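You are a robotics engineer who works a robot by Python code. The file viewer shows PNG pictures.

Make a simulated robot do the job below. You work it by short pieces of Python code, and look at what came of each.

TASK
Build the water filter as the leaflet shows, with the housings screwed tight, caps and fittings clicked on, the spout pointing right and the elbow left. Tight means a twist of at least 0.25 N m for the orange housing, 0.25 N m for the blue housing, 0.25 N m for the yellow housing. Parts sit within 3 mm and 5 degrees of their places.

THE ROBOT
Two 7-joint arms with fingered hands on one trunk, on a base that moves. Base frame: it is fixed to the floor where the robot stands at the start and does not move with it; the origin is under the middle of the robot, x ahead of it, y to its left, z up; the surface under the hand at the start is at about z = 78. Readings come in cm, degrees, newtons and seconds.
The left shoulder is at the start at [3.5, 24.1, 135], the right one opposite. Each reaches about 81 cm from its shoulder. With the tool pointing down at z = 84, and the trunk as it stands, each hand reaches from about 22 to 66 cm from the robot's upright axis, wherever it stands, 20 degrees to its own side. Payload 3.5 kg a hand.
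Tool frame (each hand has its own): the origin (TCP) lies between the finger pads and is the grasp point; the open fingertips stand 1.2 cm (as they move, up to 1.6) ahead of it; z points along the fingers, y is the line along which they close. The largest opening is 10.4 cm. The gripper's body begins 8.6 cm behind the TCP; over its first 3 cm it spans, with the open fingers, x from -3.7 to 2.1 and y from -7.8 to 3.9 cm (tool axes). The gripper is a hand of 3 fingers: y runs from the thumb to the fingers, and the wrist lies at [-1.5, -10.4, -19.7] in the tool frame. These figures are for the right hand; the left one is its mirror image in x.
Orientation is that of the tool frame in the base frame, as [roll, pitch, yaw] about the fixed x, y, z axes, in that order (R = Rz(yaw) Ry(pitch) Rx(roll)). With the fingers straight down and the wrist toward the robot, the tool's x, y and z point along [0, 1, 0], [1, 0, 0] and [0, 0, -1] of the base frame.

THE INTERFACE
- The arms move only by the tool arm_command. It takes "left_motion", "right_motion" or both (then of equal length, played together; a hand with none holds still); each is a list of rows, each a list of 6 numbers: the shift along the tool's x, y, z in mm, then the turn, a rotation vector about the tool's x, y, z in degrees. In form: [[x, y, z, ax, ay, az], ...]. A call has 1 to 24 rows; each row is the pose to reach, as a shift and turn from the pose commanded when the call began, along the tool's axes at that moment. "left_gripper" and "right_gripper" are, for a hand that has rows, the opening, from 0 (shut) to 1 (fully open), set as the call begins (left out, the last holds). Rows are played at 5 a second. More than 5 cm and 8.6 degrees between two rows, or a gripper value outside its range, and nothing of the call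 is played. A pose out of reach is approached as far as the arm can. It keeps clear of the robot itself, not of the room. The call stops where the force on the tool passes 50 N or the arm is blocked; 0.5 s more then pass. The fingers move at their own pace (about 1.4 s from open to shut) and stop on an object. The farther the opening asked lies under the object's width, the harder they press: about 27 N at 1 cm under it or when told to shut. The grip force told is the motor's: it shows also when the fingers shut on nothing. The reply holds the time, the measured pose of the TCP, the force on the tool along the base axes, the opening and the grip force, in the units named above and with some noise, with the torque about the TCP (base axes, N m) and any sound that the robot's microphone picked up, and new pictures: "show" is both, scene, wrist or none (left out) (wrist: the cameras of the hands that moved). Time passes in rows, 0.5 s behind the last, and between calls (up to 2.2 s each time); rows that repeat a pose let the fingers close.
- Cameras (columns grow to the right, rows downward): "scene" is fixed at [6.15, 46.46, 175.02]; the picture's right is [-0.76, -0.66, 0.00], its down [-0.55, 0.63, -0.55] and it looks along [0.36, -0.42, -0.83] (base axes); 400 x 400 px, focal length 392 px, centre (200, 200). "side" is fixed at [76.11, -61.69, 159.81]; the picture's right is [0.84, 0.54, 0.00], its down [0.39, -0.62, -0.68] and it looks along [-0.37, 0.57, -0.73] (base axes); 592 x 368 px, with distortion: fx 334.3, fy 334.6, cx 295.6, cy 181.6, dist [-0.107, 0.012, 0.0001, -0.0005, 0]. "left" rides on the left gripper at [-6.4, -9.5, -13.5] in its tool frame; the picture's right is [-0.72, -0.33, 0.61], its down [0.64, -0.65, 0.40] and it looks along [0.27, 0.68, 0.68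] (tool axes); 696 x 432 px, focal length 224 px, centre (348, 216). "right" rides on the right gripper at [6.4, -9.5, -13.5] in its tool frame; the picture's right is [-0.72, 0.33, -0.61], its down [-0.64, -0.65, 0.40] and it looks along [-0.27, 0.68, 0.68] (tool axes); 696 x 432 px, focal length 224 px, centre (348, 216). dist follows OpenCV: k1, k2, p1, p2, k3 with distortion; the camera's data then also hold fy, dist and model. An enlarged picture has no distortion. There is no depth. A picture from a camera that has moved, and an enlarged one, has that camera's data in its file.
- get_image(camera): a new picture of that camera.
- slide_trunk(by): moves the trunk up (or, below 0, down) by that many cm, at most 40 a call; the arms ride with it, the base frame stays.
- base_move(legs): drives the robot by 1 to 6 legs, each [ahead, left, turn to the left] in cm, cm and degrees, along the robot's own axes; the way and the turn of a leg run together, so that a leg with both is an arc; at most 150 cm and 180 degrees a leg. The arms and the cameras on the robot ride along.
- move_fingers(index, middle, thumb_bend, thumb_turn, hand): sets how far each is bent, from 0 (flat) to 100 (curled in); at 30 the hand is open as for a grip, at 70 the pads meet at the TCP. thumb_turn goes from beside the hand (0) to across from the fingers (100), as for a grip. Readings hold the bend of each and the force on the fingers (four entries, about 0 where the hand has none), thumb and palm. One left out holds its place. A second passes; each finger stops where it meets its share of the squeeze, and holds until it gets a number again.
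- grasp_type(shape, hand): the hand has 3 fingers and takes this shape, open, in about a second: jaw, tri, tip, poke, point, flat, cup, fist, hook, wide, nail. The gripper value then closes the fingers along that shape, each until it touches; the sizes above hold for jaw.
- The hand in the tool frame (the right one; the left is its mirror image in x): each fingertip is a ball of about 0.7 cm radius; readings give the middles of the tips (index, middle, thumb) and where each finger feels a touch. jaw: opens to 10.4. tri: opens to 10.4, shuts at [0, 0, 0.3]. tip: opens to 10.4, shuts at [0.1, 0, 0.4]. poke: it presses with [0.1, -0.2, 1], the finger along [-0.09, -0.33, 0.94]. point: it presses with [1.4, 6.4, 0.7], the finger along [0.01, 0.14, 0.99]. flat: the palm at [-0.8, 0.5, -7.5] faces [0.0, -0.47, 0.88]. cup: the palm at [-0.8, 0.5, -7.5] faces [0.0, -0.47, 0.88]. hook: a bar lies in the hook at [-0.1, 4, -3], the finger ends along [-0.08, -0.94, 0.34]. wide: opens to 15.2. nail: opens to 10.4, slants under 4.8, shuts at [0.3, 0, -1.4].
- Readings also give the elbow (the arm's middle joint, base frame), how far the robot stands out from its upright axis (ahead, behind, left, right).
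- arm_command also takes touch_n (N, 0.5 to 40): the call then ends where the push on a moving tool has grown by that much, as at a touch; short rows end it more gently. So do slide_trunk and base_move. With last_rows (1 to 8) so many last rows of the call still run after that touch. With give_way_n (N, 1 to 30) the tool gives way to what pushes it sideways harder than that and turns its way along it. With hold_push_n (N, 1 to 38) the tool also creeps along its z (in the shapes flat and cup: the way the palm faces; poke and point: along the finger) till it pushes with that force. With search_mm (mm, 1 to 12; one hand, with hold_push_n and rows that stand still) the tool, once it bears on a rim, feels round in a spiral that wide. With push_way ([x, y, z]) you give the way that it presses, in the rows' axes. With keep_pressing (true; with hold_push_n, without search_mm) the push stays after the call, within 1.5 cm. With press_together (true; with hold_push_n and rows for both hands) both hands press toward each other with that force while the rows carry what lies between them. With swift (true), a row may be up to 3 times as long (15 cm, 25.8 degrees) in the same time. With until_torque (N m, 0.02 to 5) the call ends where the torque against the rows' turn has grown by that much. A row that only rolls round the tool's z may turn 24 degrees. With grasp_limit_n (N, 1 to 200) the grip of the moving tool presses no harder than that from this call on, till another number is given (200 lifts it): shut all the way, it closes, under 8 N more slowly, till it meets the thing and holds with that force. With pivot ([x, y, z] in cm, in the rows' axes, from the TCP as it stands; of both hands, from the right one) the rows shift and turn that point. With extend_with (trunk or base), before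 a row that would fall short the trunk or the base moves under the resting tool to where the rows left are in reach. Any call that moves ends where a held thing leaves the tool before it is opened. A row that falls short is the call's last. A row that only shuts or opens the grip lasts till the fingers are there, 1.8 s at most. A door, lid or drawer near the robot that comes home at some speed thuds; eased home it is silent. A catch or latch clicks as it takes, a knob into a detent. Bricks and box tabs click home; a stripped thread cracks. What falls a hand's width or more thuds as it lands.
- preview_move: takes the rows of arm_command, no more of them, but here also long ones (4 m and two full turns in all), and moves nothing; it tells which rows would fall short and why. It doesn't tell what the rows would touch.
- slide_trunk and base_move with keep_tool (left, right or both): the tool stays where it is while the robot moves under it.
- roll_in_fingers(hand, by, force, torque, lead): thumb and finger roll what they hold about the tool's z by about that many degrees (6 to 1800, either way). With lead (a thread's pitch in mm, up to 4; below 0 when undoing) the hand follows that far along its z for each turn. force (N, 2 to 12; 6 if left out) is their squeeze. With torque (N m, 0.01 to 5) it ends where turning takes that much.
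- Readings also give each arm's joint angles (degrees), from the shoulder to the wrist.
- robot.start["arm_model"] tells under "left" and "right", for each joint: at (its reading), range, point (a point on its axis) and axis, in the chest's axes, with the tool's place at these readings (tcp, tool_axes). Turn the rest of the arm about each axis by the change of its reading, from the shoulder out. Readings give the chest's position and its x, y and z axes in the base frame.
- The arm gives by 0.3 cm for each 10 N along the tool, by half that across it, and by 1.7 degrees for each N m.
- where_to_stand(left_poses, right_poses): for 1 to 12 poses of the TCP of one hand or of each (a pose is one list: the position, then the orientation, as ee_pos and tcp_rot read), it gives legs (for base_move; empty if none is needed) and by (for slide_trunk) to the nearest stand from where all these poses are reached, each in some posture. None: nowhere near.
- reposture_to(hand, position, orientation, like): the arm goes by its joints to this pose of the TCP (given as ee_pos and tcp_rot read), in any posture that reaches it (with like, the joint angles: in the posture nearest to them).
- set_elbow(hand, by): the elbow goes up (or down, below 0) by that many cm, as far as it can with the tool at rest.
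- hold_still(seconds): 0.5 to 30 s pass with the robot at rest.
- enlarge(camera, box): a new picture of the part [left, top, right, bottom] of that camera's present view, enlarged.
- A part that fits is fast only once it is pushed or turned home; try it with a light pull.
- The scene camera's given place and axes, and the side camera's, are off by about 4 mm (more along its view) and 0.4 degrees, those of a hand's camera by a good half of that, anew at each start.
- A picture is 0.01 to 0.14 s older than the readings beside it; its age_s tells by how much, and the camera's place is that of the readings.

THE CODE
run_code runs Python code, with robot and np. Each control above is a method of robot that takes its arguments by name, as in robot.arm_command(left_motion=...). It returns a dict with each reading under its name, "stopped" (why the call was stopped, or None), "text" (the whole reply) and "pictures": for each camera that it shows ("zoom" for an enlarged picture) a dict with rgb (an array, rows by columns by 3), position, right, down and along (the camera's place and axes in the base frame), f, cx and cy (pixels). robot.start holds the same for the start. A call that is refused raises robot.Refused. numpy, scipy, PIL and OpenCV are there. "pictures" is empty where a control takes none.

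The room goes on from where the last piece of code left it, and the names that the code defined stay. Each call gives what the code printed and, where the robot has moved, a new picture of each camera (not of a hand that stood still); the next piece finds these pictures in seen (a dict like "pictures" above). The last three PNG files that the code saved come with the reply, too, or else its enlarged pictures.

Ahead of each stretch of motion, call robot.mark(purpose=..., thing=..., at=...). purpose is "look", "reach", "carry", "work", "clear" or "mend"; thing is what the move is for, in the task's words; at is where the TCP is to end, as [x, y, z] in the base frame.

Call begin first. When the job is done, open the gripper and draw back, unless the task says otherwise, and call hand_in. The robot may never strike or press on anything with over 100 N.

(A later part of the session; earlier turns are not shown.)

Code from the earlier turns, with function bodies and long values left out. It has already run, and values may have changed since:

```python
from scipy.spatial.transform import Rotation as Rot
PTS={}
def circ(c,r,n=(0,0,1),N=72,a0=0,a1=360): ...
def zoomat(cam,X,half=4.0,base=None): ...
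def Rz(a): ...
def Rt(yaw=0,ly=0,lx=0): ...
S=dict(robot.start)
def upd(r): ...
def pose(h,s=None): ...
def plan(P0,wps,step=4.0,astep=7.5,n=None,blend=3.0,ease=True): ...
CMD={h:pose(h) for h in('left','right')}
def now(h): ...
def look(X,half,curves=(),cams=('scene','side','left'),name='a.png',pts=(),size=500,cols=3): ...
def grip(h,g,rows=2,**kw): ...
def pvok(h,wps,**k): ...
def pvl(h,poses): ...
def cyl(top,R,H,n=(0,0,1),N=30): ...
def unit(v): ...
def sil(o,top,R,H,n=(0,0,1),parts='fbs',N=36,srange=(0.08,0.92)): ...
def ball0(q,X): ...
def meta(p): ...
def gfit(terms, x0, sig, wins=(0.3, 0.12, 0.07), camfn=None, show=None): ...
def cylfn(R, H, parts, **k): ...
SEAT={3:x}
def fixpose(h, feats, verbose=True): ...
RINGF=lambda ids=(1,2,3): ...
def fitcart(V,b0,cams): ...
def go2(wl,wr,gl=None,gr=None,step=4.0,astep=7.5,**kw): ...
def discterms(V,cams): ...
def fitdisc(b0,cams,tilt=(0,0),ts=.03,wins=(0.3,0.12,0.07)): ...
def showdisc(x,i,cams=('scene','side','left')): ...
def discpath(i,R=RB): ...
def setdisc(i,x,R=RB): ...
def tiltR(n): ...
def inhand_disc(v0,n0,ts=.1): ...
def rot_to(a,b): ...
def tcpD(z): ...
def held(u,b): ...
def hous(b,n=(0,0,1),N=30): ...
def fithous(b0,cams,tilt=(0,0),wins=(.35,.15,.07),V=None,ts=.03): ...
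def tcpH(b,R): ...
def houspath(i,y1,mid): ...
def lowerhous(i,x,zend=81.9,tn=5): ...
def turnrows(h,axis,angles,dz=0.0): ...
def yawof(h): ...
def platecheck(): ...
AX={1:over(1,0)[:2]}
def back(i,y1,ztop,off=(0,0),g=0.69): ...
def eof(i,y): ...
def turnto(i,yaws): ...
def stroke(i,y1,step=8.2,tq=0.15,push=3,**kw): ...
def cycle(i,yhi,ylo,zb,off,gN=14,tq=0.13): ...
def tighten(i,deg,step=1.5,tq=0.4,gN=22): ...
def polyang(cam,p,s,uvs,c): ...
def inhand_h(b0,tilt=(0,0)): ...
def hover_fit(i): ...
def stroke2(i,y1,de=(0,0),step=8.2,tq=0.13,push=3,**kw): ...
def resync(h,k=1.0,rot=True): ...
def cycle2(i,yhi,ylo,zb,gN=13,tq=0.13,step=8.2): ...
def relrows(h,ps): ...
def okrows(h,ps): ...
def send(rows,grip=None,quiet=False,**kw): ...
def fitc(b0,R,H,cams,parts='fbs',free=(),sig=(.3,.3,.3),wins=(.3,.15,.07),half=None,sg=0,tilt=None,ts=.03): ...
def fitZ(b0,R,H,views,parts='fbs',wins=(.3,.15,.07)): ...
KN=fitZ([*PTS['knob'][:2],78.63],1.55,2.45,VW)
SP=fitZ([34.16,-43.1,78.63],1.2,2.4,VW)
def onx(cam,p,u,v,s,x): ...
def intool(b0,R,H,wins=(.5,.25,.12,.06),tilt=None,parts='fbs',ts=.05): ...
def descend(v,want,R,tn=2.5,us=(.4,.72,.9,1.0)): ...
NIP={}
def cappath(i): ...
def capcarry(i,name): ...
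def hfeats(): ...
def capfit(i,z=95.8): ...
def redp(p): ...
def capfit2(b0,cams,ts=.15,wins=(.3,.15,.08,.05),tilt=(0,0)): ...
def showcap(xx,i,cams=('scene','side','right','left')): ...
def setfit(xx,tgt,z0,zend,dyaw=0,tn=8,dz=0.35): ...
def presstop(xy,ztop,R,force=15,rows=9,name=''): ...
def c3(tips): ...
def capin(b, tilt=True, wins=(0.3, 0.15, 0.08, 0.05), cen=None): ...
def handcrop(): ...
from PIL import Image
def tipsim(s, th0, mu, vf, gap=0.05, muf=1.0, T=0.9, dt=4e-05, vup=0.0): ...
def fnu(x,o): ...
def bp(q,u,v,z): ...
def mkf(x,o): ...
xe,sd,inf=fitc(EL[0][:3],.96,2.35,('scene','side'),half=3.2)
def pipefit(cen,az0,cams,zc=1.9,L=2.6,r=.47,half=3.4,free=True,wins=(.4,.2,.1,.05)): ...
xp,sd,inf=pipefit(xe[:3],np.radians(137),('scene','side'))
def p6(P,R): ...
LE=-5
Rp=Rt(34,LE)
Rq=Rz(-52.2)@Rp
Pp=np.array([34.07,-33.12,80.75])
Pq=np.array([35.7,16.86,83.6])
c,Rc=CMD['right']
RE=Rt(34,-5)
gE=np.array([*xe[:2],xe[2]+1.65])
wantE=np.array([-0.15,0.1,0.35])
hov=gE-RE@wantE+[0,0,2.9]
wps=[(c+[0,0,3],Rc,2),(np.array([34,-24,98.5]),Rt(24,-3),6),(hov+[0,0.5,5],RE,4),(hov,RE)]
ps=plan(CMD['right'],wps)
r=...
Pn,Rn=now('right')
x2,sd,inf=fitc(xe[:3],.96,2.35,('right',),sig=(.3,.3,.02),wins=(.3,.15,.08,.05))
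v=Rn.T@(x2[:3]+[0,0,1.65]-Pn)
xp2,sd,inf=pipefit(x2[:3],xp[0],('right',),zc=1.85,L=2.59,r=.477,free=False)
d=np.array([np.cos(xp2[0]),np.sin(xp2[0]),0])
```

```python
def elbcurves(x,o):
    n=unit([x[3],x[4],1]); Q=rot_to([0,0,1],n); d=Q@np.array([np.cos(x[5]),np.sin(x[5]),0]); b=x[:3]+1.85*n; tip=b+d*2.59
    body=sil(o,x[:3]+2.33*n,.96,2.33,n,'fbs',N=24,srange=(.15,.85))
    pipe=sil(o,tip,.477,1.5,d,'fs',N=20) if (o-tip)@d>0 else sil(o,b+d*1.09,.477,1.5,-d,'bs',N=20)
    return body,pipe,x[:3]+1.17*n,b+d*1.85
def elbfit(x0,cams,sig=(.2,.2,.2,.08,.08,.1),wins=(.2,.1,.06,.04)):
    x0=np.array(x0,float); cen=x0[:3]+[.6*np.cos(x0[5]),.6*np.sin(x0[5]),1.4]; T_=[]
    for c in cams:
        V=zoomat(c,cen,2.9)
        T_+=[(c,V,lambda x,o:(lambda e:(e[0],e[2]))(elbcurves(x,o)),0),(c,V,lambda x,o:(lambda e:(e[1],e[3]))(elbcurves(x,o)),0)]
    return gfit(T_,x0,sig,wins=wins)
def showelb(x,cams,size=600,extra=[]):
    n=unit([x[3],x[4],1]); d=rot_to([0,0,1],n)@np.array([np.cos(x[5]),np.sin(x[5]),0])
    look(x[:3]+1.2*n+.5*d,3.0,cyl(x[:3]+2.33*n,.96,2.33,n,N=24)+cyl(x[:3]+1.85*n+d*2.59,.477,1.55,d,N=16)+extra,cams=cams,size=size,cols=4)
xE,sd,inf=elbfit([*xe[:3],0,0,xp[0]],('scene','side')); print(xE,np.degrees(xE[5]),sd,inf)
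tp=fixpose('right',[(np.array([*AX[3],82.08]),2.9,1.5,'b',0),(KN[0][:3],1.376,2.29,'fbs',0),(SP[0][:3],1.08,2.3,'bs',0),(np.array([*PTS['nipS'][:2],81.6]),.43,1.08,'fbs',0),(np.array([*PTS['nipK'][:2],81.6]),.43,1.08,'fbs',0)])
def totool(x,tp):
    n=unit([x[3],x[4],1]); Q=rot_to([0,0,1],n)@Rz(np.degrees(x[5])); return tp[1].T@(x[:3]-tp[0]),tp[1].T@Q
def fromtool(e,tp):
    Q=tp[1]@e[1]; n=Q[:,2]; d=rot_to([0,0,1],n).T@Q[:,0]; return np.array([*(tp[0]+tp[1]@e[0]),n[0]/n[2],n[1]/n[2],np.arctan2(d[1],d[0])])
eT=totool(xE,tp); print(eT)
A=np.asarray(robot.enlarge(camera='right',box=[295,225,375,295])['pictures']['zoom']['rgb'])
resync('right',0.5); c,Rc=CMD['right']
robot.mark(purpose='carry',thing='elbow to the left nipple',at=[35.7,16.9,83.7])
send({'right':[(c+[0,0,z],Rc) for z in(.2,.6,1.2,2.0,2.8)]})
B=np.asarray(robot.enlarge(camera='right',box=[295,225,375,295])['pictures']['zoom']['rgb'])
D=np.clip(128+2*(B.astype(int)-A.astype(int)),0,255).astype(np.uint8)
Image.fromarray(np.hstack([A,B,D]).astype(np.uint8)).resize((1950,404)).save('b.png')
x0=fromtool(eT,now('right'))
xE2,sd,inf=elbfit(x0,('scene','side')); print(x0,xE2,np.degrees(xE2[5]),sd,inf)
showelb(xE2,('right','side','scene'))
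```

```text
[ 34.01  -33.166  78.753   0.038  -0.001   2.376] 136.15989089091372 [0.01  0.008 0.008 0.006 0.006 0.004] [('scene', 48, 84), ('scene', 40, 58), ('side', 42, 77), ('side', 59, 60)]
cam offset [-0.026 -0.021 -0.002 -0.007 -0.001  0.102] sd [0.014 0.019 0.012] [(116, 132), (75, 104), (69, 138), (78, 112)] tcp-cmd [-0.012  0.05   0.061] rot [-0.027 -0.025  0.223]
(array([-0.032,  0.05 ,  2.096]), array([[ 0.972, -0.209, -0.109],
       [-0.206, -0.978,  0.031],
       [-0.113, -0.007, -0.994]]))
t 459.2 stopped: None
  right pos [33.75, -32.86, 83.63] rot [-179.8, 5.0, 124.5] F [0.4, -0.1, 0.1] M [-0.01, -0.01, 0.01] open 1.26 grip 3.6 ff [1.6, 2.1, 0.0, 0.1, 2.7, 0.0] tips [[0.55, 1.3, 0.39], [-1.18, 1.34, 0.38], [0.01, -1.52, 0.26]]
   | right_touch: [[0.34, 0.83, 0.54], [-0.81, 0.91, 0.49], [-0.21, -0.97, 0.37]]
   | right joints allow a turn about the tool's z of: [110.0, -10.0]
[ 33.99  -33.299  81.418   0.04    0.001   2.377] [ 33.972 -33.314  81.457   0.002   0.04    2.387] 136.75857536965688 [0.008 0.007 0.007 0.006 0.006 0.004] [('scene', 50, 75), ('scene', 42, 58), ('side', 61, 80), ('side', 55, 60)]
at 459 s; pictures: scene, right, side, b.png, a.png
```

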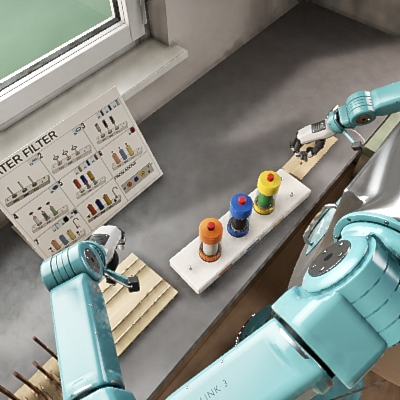

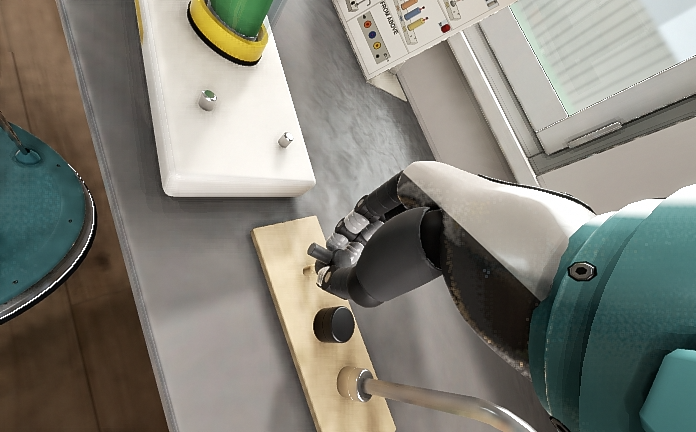

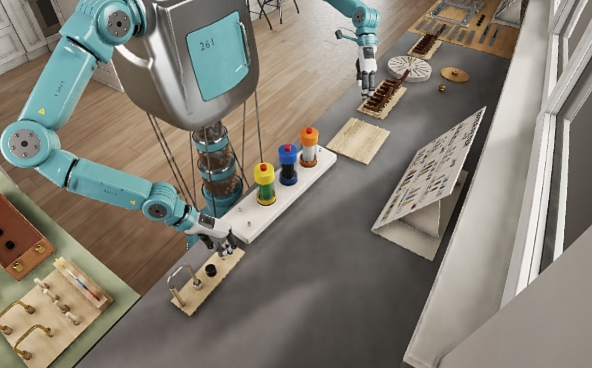

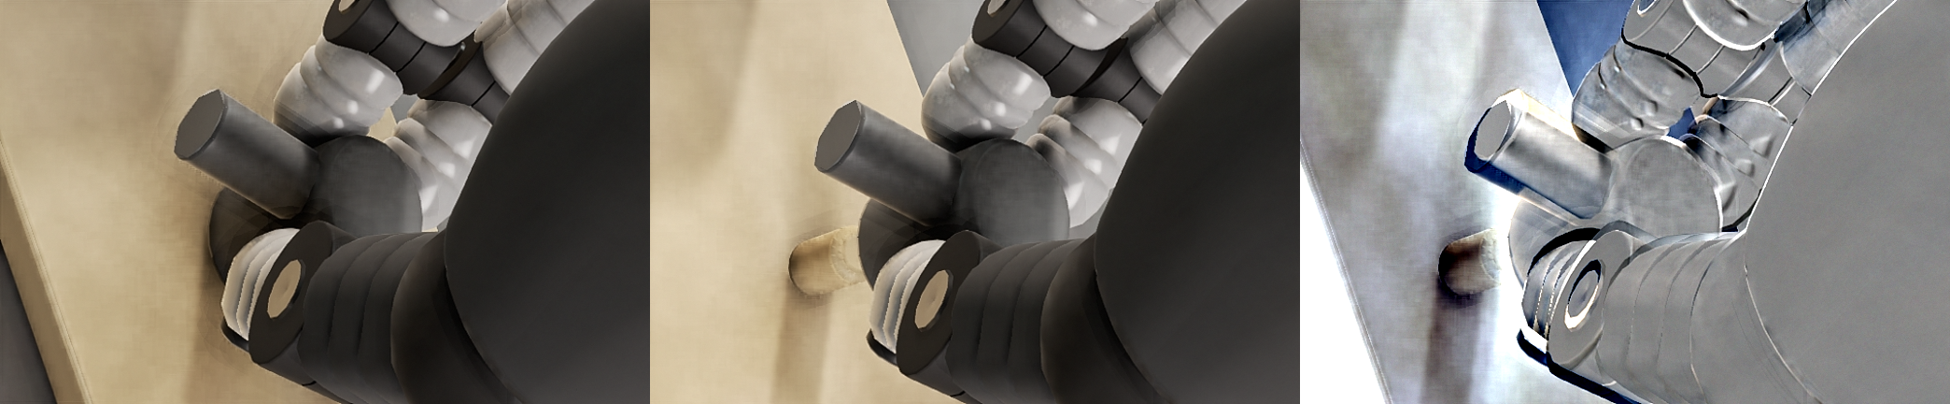

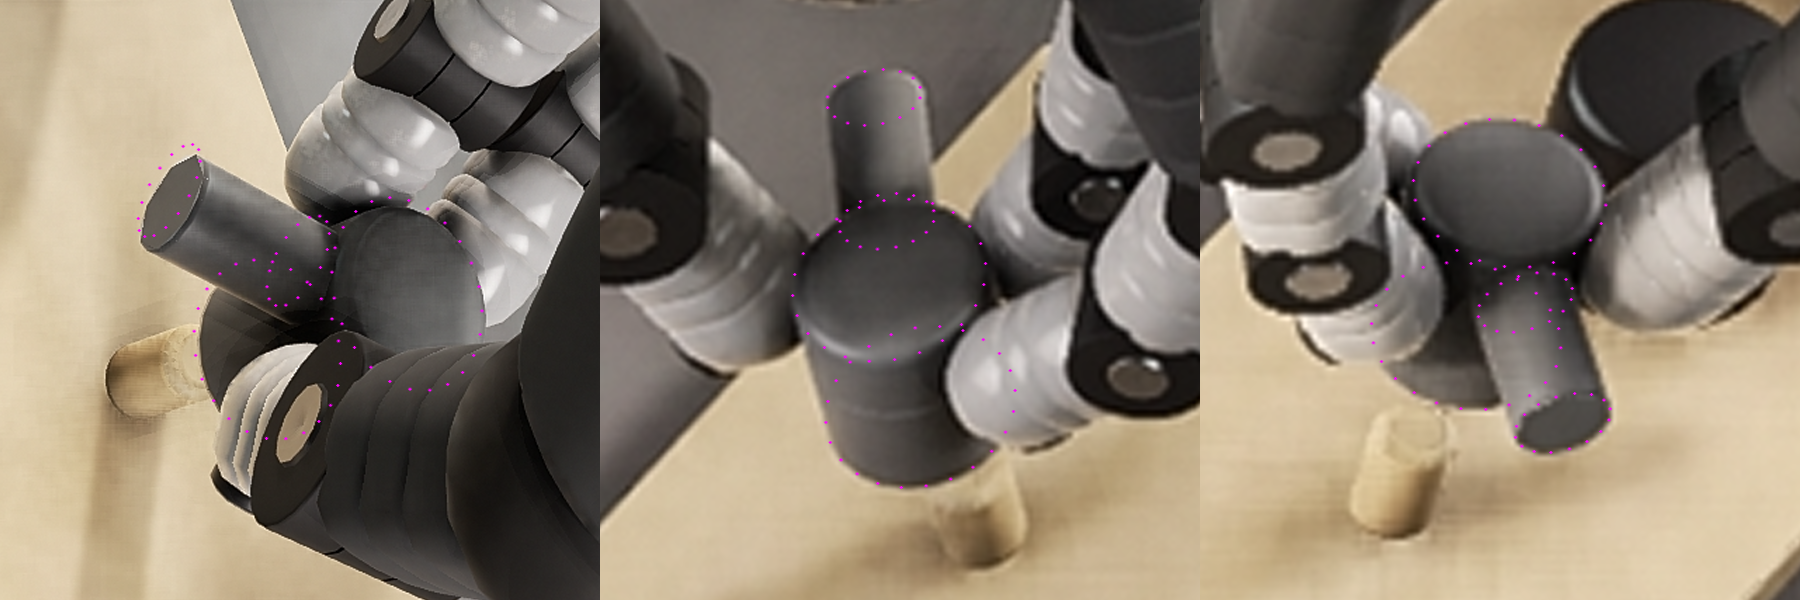

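```python
Pn,Rn=now('right'); m=((Pn+pose('right')[0])/2,Rn); eT=totool(xE2,m); print(eT)
AZ=np.degrees(np.arctan2(AX[1][1]-AX[3][1],AX[1][0]-AX[3][0])); print('plate axis',AZ)
QL=Rz(AZ); RL=QL@eT[1].T; print('tool at the nipple',Rot.from_matrix(RL).as_euler('xyz',degrees=True),RL[:,2])
c,Rc=CMD['right']
wps=[(c+[0.5,1.5,10],Rz(-20)@Rc,6),(np.array([39,-24,99.6]),RL)]
ps=plan(CMD['right'],wps,step=3.0); ps=[(c+(ps[0][0]-c)*.35,Rc)]+ps; assert okrows('right',ps); print(len(ps))
send({'right':ps}); print(S['right_elbow'])
if S['right_finger forces'][4]>1.5:
    r=upd(robot.base_move(legs=[[0,20,0]],keep_tool='left')); print(r['text'])
    resync('right'); resync('left'); print(CMD)
```

```text
(array([-0.172, -0.019,  2.134]), array([[ 0.974, -0.218, -0.056],
       [-0.217, -0.976,  0.021],
       [-0.059, -0.009, -0.998]]))
plate axis 83.85317940652537
tool at the nipple [178.781   3.182  71.243] [ 0.002 -0.059 -0.998]
11
t 461.9 stopped: None
  right pos [39.09, -23.82, 99.53] rot [179.2, 3.3, 71.3] F [0.3, -0.8, -0.4] M [-0.01, -0.01, 0.0] open 1.29 grip 3.2 ff [1.6, 1.8, 0.1, 0.0, 2.8, 0.0] tips [[0.7, 1.3, 0.39], [-1.18, 1.34, 0.38], [0.01, -1.52, 0.26]]
   | right_touch: [[0.35, 0.79, 0.5], [-0.87, 0.88, 0.4], [-0.17, -0.9, 0.39]]
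   | right joints allow a turn about the tool's z of: [50.0, -260.0]
[10.06, -39.34, 109.52]
t: 466.3
left_ee_pos: [42.06, 31.98, 100.86]
left_tcp_rot: [179.9, 0.2, 40.3]
left_contact_force: [-0.4, 0.2, 0.8]
left_wrist_torque: [0.02, -0.02, 0.01]
left_opening: 6.27
left_grasp_force: 0.1
left_shape: jaw
left_bend: [46.0, 46.0, 46.0, 100.0]
left_finger forces: [0.0, 0.0, 0.1, 0.0, 0.0, 0.0]
left_fingertips: [[-0.57, 3.78, 0.45], [1.09, 3.83, 0.4], [0.13, -3.88, 0.3]]
left_joint angles: [37.8, 41.6, -50.6, 115.2, 50.3, -65.5, 6.4]
left_elbow: [18.93, 62.23, 116.22]
right_ee_pos: [39.01, -3.84, 99.55]
right_tcp_rot: [179.1, 3.3, 71.4]
right_contact_force: [-0.1, 0.3, -0.2]
right_wrist_torque: [-0.01, 0.03, 0.01]
right_opening: 1.28
right_grasp_force: 2.9
right_shape: jaw
right_bend: [67.0, 66.0, 65.0, 100.0]
right_finger forces: [0.9, 2.0, 0.0, 0.0, 2.6, 0.0]
right_fingertips: [[0.57, 1.28, 0.37], [-1.18, 1.34, 0.38], [0.01, -1.52, 0.26]]
right_touch: [[0.31, 0.82, 0.35], [-0.8, 0.78, 0.39], [-0.25, -0.94, 0.36]]
right_joint angles: [11.6, 33.1, -30.7, 130.0, 0.9, -99.0, 54.9]
right_elbow: [10.06, -19.43, 109.45]
trunk travel left (down, up): [-44.2, 31.2]
robot x, y, heading: [-0.03, 19.53, -0.1]
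stands out: [48.0, 24.0, 49.8, 46.6]
chest position: [1.46, 19.87, 134.91]
chest axes: [[0.9991, -0.0016, -0.042], [0.0016, 1.0, -0.0003], [0.042, 0.0003, 0.9991]]
{'left': (array([ 42.13 ,  31.917, 100.851]), array([[ 0.763,  0.647, -0.001],
       [ 0.647, -0.763, -0.003],
       [-0.003,  0.001, -1.   ]])), 'right': (array([38.995, -3.931, 99.508]), array([[ 0.319,  0.948, -0.003],
       [ 0.946, -0.319, -0.06 ],
       [-0.058,  0.016, -0.998]]))}
at 466 s; pictures: scene, right, side
```

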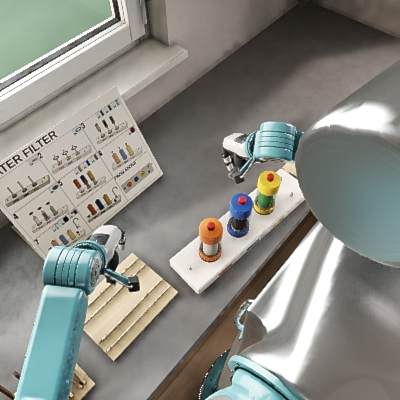

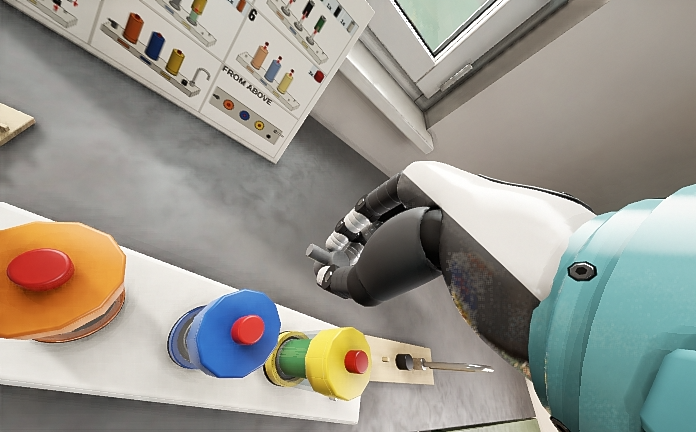

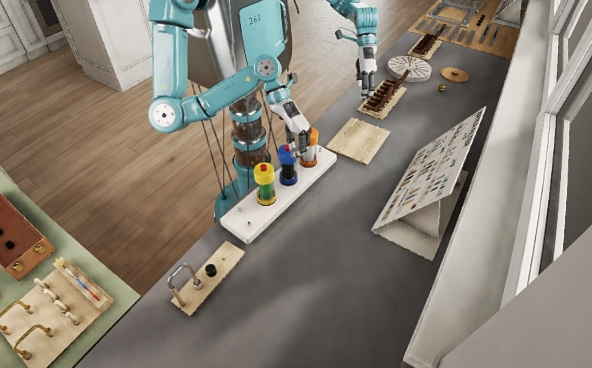

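```python
xn,sd,inf=fitc([*PTS['nipL'][:2],81.6],.43,1.08,('scene','side','left'),half=1.6,wins=(.2,.1,.05),sig=(.2,.2,.03)); print('nipL',xn,sd,inf)
xn2,sd,inf=fitc([*PTS['nipL'][:2],81.6],.43,1.08,('scene','side'),half=1.6,wins=(.2,.1,.05),free=('R','H'),sig=(.2,.2,.03)); print('nipL',xn2,sd,inf)
NL=xn2[:3].copy()
tcpL=lambda z: np.array([*NL[:2],z])-RL@eT[0]
c,Rc=CMD['right']
wps=[(np.array([38,19.2,99.5]),RL,5),(tcpL(87)+[.3,1.2,0],RL,3),(tcpL(83.8),RL)]
ps=plan(CMD['right'],wps,step=3.2); print(len(ps)); assert okrows('right',ps)
robot.mark(purpose='carry',thing='elbow to the left nipple',at=list(map(float,tcpL(81.6))))
send({'right':ps}); print(resync('right'),S['right_elbow'],S['right_joint angles'])
x0=fromtool(eT,CMD['right'])
xE3,sd,inf=elbfit(x0,('scene','side'),wins=(.3,.2,.1,.06,.04)); print(x0,xE3,np.degrees(xE3[5]),sd,inf)
showelb(xE3,('right','side','scene','left'),size=480,extra=cyl(NL+[0,0,1.08],.43,1.08,N=12))
```

```text
nipL [35.683 16.96  81.527] [0.005 0.006 0.008] [('scene', 33, 60), ('side', 44, 76), ('left', 27, 55)]
nipL [35.675 16.928 81.559  0.456  1.047] [0.005 0.006 0.011 0.004 0.017] [('scene', 33, 63), ('side', 76, 78)]
13
t 469.3 stopped: None
  right pos [35.75, 17.13, 86.05] rot [178.8, 3.0, 71.4] F [-0.5, -0.2, -0.9] M [0.0, 0.0, 0.02] open 1.22 grip 2.7 ff [1.2, 2.2, 0.0, 0.0, 2.4, 0.1] tips [[0.57, 1.28, 0.37], [-1.18, 1.34, 0.38], [0.01, -1.52, 0.26]]
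   | right_touch: [[0.15, 0.79, 0.4], [-0.77, 0.84, 0.35], [-0.19, -0.91, 0.5]]
   | right joints allow a turn about the tool's z of: [20.0, -210.0]
(array([-0.02, -0.12,  0.09]), array([ 0.17, -0.09,  0.1 ])) [11.34, -4.22, 105.37] [14.7, 4.7, -60.8, 94.0, -25.0, -90.8, 76.6]
[35.655 16.819 83.886 -0.002 -0.003  1.465] [35.58  16.675 83.707  0.029 -0.012  1.509] 86.48420127932566 [0.015 0.015 0.01  0.01  0.008 0.006] [('scene', 15, 39), ('scene', 37, 44), ('side', 50, 88), ('side', 7, 23)]
at 469 s; pictures: scene, right, side, a.png
```

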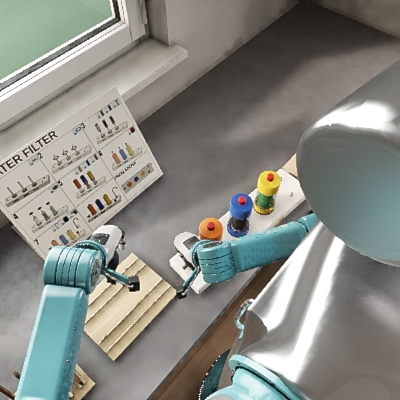

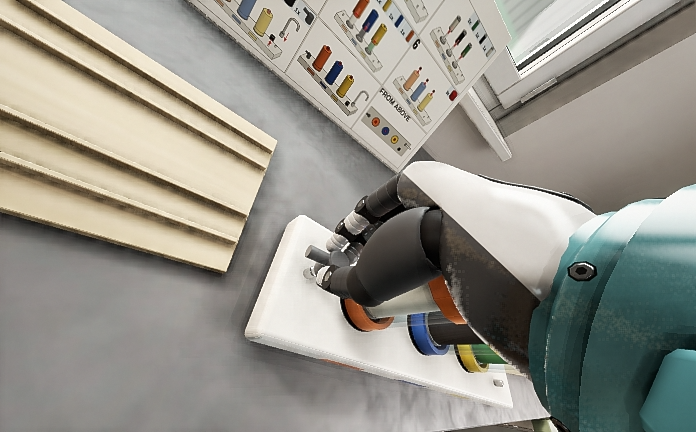

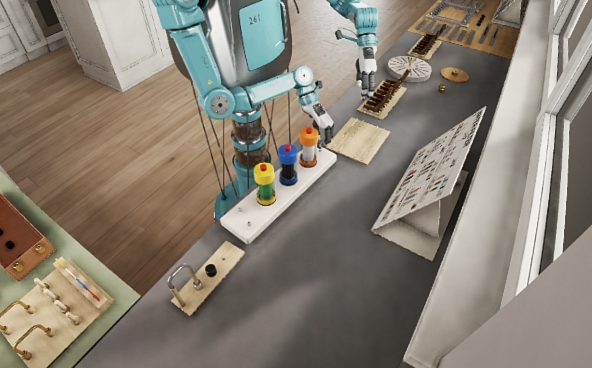

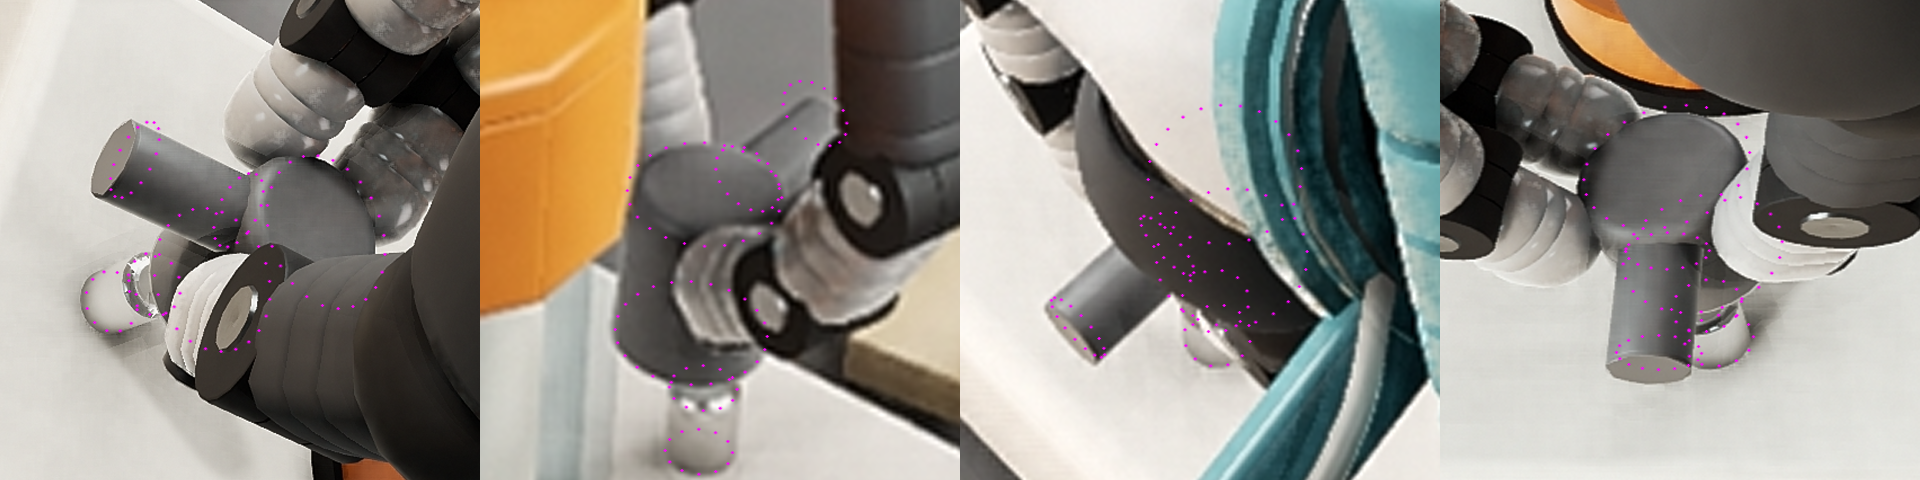

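```python
nf=(NL,.456,1.05,'bs',0)
tpL=fixpose('left',hfeats()+[nf,nf,nf])
tp=fixpose('right',hfeats()+[nf,nf,nf])
xE4,sd,inf=elbfit(xE3+[0,.05,0,0,0,0],('scene','side','right','left'),wins=(.25,.15,.08,.05,.04)); print(xE4,np.degrees(xE4[5]),sd,inf)
e4=totool(xE4,tp); print(e4,eT)
showelb(xE4,('right','side','left'),size=640,extra=cyl(NL+[0,0,1.05],.456,1.05,N=12))
```

```text
cam offset [-0.058 -0.033 -0.015 -0.005  0.007 -0.008] sd [0.039 0.018 0.059] [(13, 16), (1, 4), (5, 12), (5, 13), (0, 0), (4, 6), (54, 73), (55, 76), (54, 74)] tcp-cmd [-0.028 -0.115  0.095] rot [ 0.063 -0.056 -0.032]
cam offset [-0.013 -0.009  0.093  0.033 -0.017 -0.099] sd [0.025 0.009 0.032] [(5, 24), (21, 24), (18, 18), (1, 21), (25, 25), (20, 20), (82, 100), (84, 100), (85, 101)] tcp-cmd [-0.035 -0.041  0.054] rot [-0.053 -0.016  0.039]
[35.594 16.582 83.675  0.02   0.083  1.463] 83.84577701708307 [0.007 0.005 0.005 0.005 0.003 0.003] [('scene', 11, 32), ('scene', 57, 58), ('side', 55, 90), ('side', 29, 39), ('right', 32, 35), ('right', 46, 60), ('left', 47, 55), ('left', 56, 60)]
(array([-0.349,  0.011,  2.41 ]), array([[ 0.976, -0.216,  0.032],
       [-0.216, -0.976,  0.015],
       [ 0.028, -0.021, -0.999]])) (array([-0.172, -0.019,  2.134]), array([[ 0.974, -0.218, -0.056],
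       [-0.217, -0.976,  0.021],
       [-0.059, -0.009, -0.998]]))
at 469 s; pictures: a.png
```

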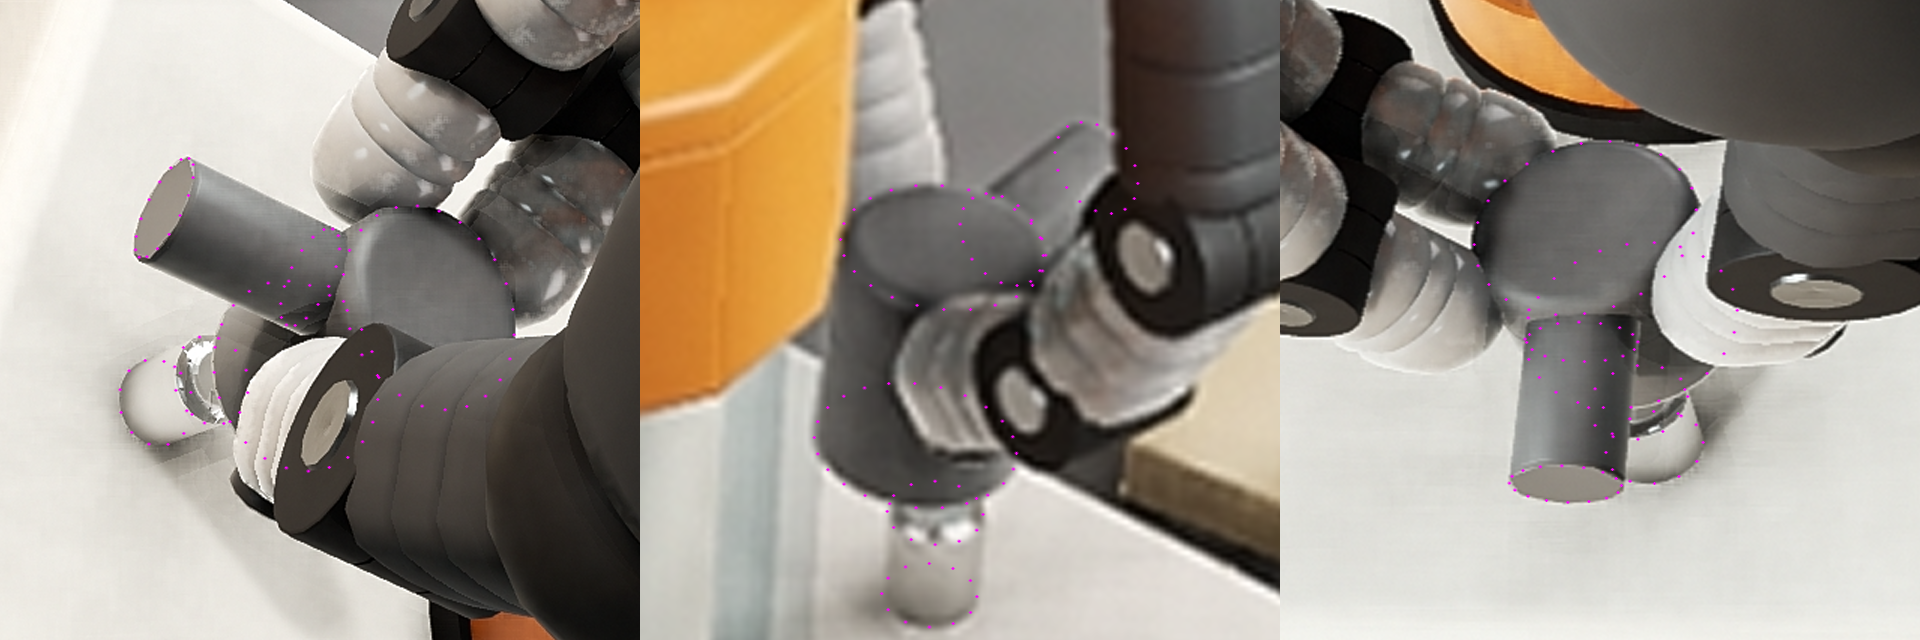

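```python
C1=np.array([*NIP[1][:2],94.0])
cur=[circ(C1,3.0) if False else np.array([C1+[3.0*np.cos(a),3.0*np.sin(a),0] for a in np.linspace(0,2*np.pi,60)])]
Pt,Rt_=tp
box=[np.array([Pt+Rt_@np.array([-3.7,y,z]) for y in np.linspace(-7.8,3.9,24)]) for z in(-8.6,-11.6)]
look(C1+[0,3,0],9,cur+box,cams=('side','scene'),size=900)
```

```text
at 469 s; pictures: a.png
```

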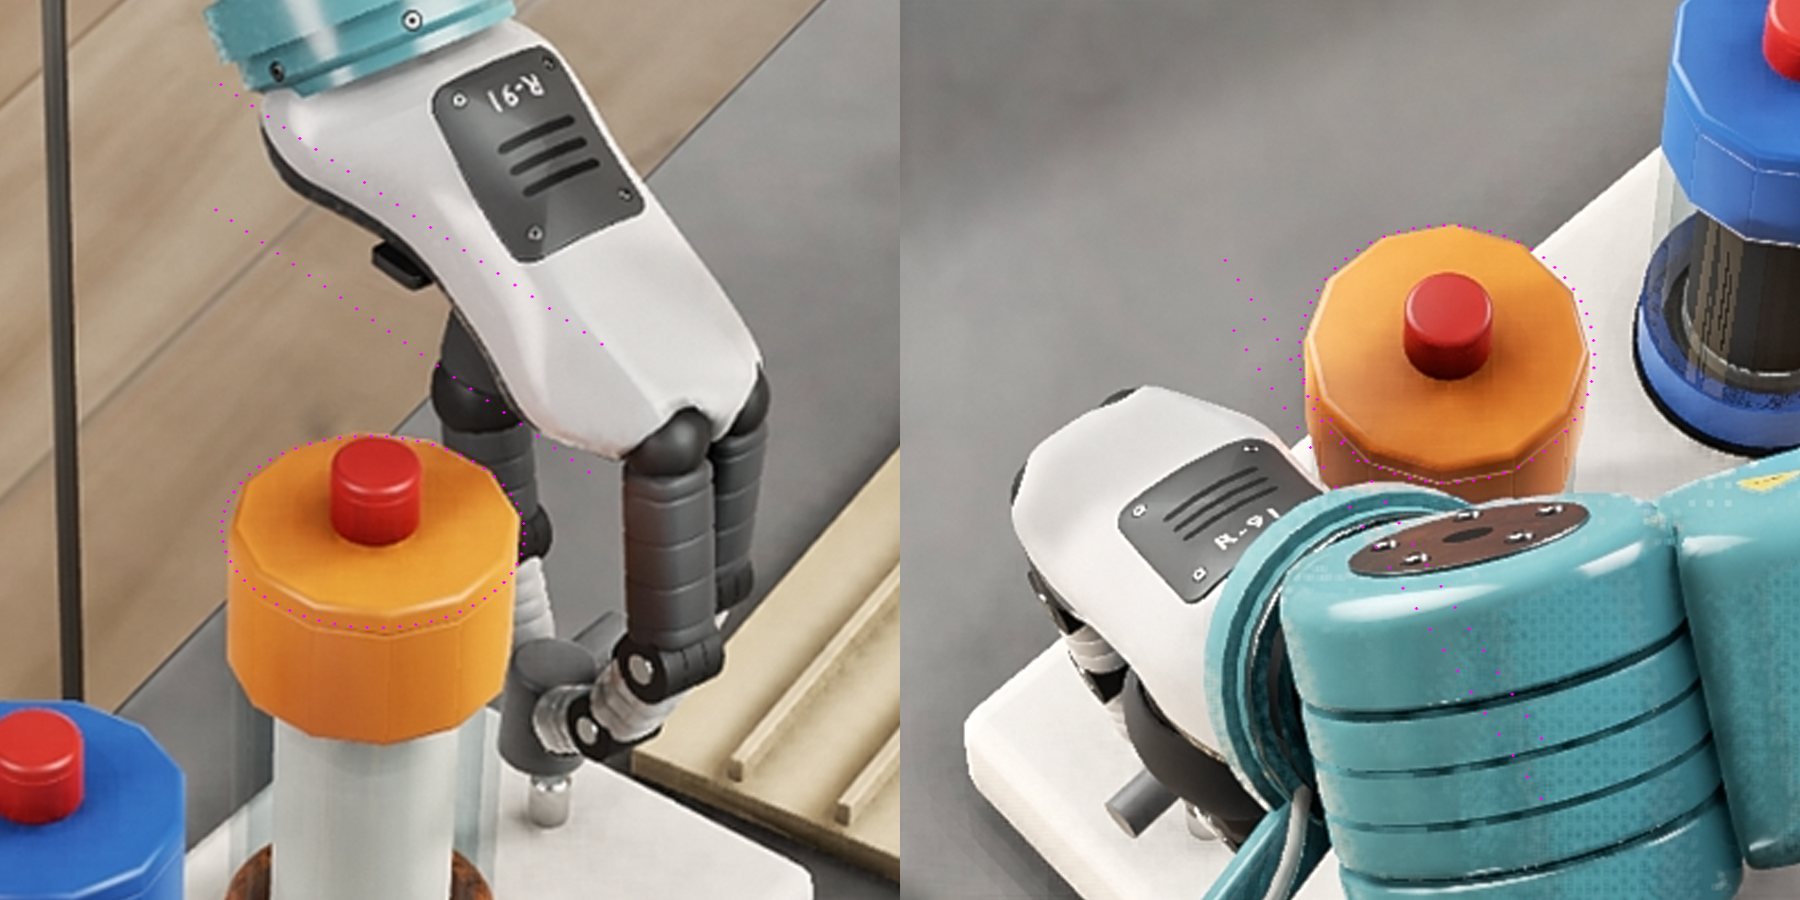

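```python
xx2=np.array([*xE4[:3],0.018,0.07])
robot.mark(purpose='carry',thing='elbow onto the left nipple',at=[35.8,17.2,84.0])
r,z=setfit(xx2,NL[:2],82.95,81.55,tn=3.0,dz=.3)
tpL=fixpose('left',hfeats(),verbose=False) if False else tpL
x0=np.array([*NL[:2],max(z,81.6),0,0.01,np.radians(AZ)])
xE5,sd,inf=elbfit(x0,('scene','side','left'),wins=(.25,.15,.08,.05,.04)); print(xE5,np.degrees(xE5[5]),sd,inf)
showelb(xE5,('right','side','left'),size=640,extra=cyl(NL+[0,0,1.05],.456,1.05,N=12))
```

```text
t 471.1 stopped: None
  right pos [35.87, 17.29, 84.18] rot [179.2, -0.9, 71.4] F [-0.3, -0.7, 1.0] M [-0.02, 0.01, -0.01] open 1.23 grip 3.8 ff [1.2, 2.4, 0.0, 0.1, 2.8, 0.1] tips [[0.57, 1.28, 0.37], [-1.18, 1.34, 0.38], [0.01, -1.52, 0.26]]
   | right_touch: [[0.2, 0.76, 0.39], [-0.77, 0.82, 0.49], [-0.22, -0.88, 0.41]]
   | right joints allow a turn about the tool's z of: [20.0, -100.0]
bottom z about 81.67376796827185 [10.56, -4.72, 105.42]
[35.663 16.923 81.653  0.024  0.008  1.473] 84.4095462524711 [0.01  0.008 0.007 0.007 0.005 0.004] [('scene', 10, 37), ('scene', 59, 60), ('side', 62, 85), ('side', 24, 32), ('left', 28, 39), ('left', 4, 6)]
at 471 s; pictures: scene, right, side, a.png
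```

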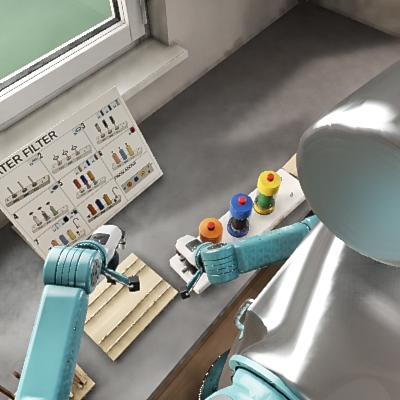

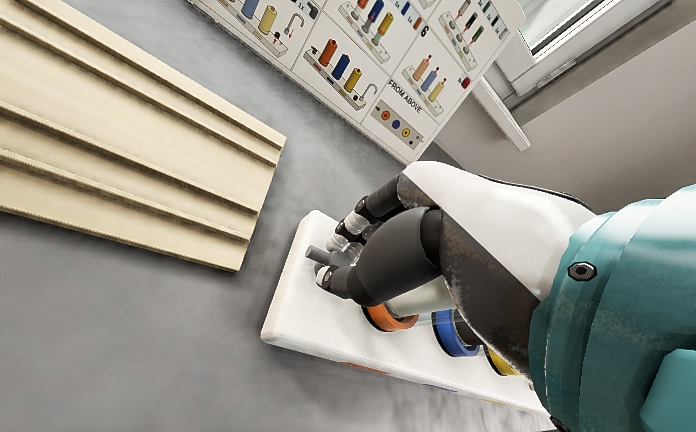

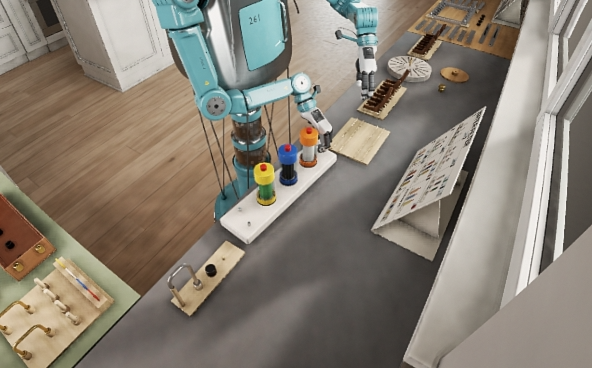

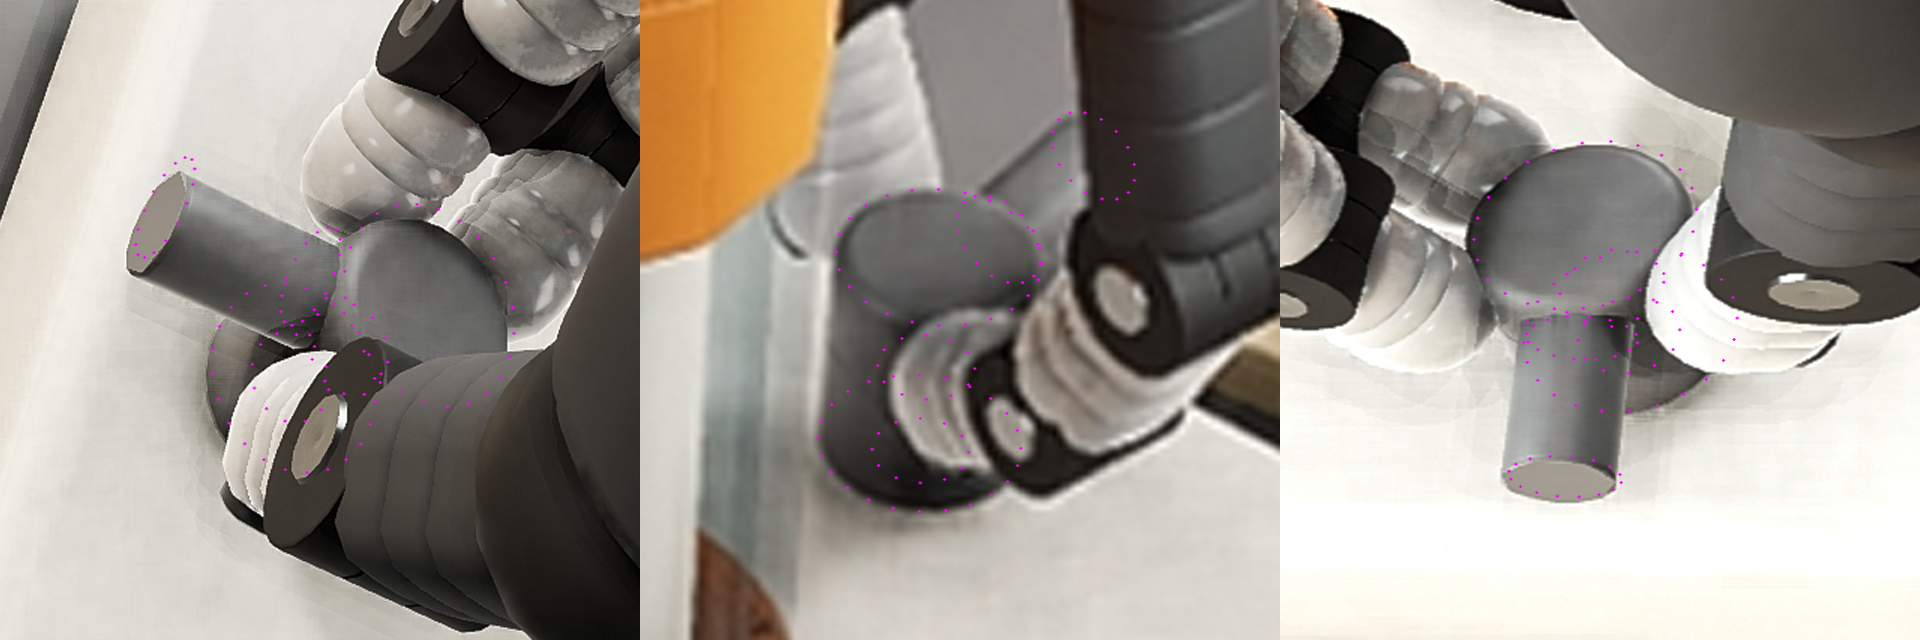

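```python
robot.mark(purpose='work',thing='press the elbow home',at=[35.8,17.2,84.0])
c,Rc=CMD['right']
r=send({'right':[(c+[0,0,-.08],Rc)]*2},{'right':0.04},grasp_limit_n=16)
xE6,sd,inf=elbfit(xE5,('scene','side','left'),wins=(.2,.1,.05,.04)); print(xE6,np.degrees(xE6[5]),sd,inf)
if abs(np.degrees(xE6[5])-AZ)<2.0:
    r=send({'right':[CMD['right']]*7},hold_push_n=15)
    xE6,sd,inf=elbfit(xE6,('scene','side','left'),wins=(.2,.1,.05,.04)); print(xE6,np.degrees(xE6[5]),sd,inf)
showelb(xE6,('right','side','left'),size=640)
```

```text
t 471.9 stopped: None
  right pos [35.84, 17.31, 84.13] rot [179.2, -0.9, 71.3] F [-0.7, 0.3, 1.7] M [0.01, -0.01, 0.0] open 1.15 grip 16.0 ff [6.3, 6.0, 0.0, 0.0, 12.9, 0.1] tips [[0.78, 1.04, 0.42], [-1.18, 1.21, 0.48], [0.0, -1.28, 0.22]]
   | right_touch: [[0.28, 0.71, 0.44], [-0.96, 0.85, 0.31], [-0.08, -0.82, 0.23]]
   | right joints allow a turn about the tool's z of: [20.0, -100.0]
[35.71  16.921 81.621  0.022 -0.004  1.473] 84.40402062897684 [0.01  0.009 0.008 0.007 0.005 0.004] [('scene', 9, 29), ('scene', 60, 60), ('side', 63, 84), ('side', 23, 29), ('left', 25, 36), ('left', 11, 19)]
t 473.6 stopped: None
  right pos [35.88, 17.39, 83.66] rot [179.0, -1.0, 71.3] F [-2.4, -1.1, 14.5] M [-0.01, 0.04, -0.01] open 1.07 grip 15.9 ff [6.9, 10.7, 0.0, 0.0, 16.3, 0.0] tips [[0.71, 0.87, 0.3], [-1.21, 1.17, 0.26], [0.06, -1.29, 0.36]]
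   | left_mean force: [-0.04, 0.02, 0.22]
   | right_mean force: [-3.25, -0.56, 12.17]
   | right_touch: [[0.31, 0.54, 0.29], [-1.0, 0.85, 0.42], [-0.1, -0.85, 0.34]]
   | right joints allow a turn about the tool's z of: [20.0, -100.0]
   | heard: snap
[35.702 16.902 81.541 -0.009  0.015  1.423] 81.53920861917783 [0.012 0.012 0.009 0.008 0.007 0.004] [('scene', 8, 34), ('scene', 59, 60), ('side', 62, 82), ('side', 20, 34), ('left', 20, 36), ('left', 8, 13)]
at 474 s; pictures: scene, side, a.png
```

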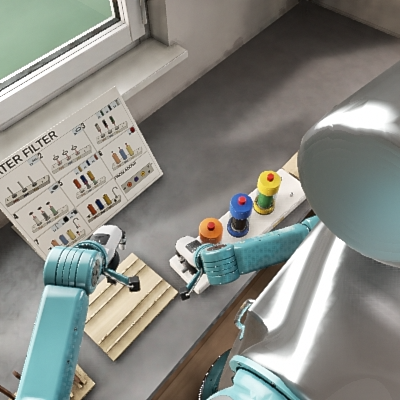

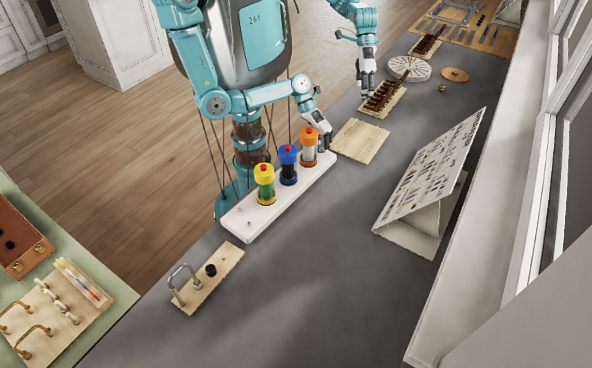

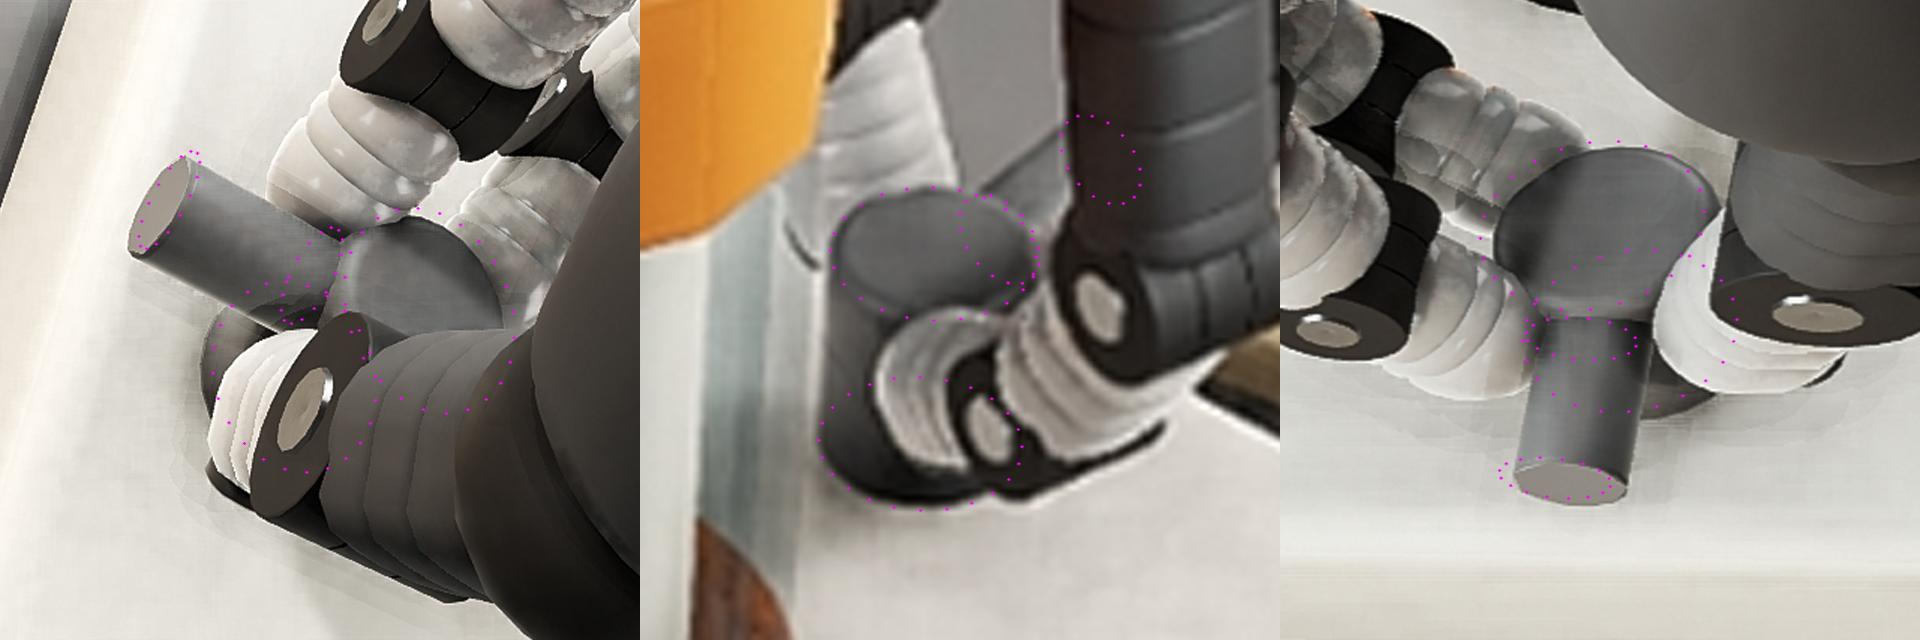

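```python
def fixby(h,x):
    # tie a hand camera to the plate: housings and the plate's own edges are used through hfeats
    return fixpose(h,hfeats())
xs,sd,inf=elbfit([*NL[:2],81.56,0,0,np.radians(82.5)],('scene','side'),sig=(.01,.01,.02,.005,.005,.1),wins=(.2,.1,.05,.04)); print('fixed',xs,np.degrees(xs[5]),sd,inf)
for c in('left','right'):
    xs,sd,inf=elbfit([*NL[:2],81.56,0,0,np.radians(82.5)],(c,),sig=(.2,.2,.05,.005,.005,.1),wins=(.2,.1,.05,.04)); print(c,xs,np.degrees(xs[5]),sd,inf)
print(AX,SEAT)
```

```text
fixed [35.675 16.926 81.541  0.002  0.003  1.424] 81.56475111028328 [0.006 0.006 0.007 0.004 0.003 0.004] [('scene', 9, 24), ('scene', 59, 59), ('side', 60, 88), ('side', 22, 30)]
left [35.567 17.054 81.581 -0.002 -0.     1.429] 81.86520497989554 [0.012 0.025 0.043 0.004 0.004 0.004] [('left', 42, 52), ('left', 54, 58)]
right [35.572 17.042 81.555  0.    -0.     1.424] 81.60329299278456 [0.021 0.02  0.034 0.005 0.004 0.005] [('right', 35, 36), ('right', 60, 60)]
{1: array([34.966,  9.945]), 2: array([33.84, -0.46]), 3: array([ 32.722, -10.889])} {3: array([ 32.713, -10.863,  81.611]), 1: array([34.976, 10.011, 81.611]), 2: array([33.897, -0.476, 81.611])}
at 474 s; pictures: 2186_zoom.png, 2188_zoom.png, 2190_zoom.png
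```

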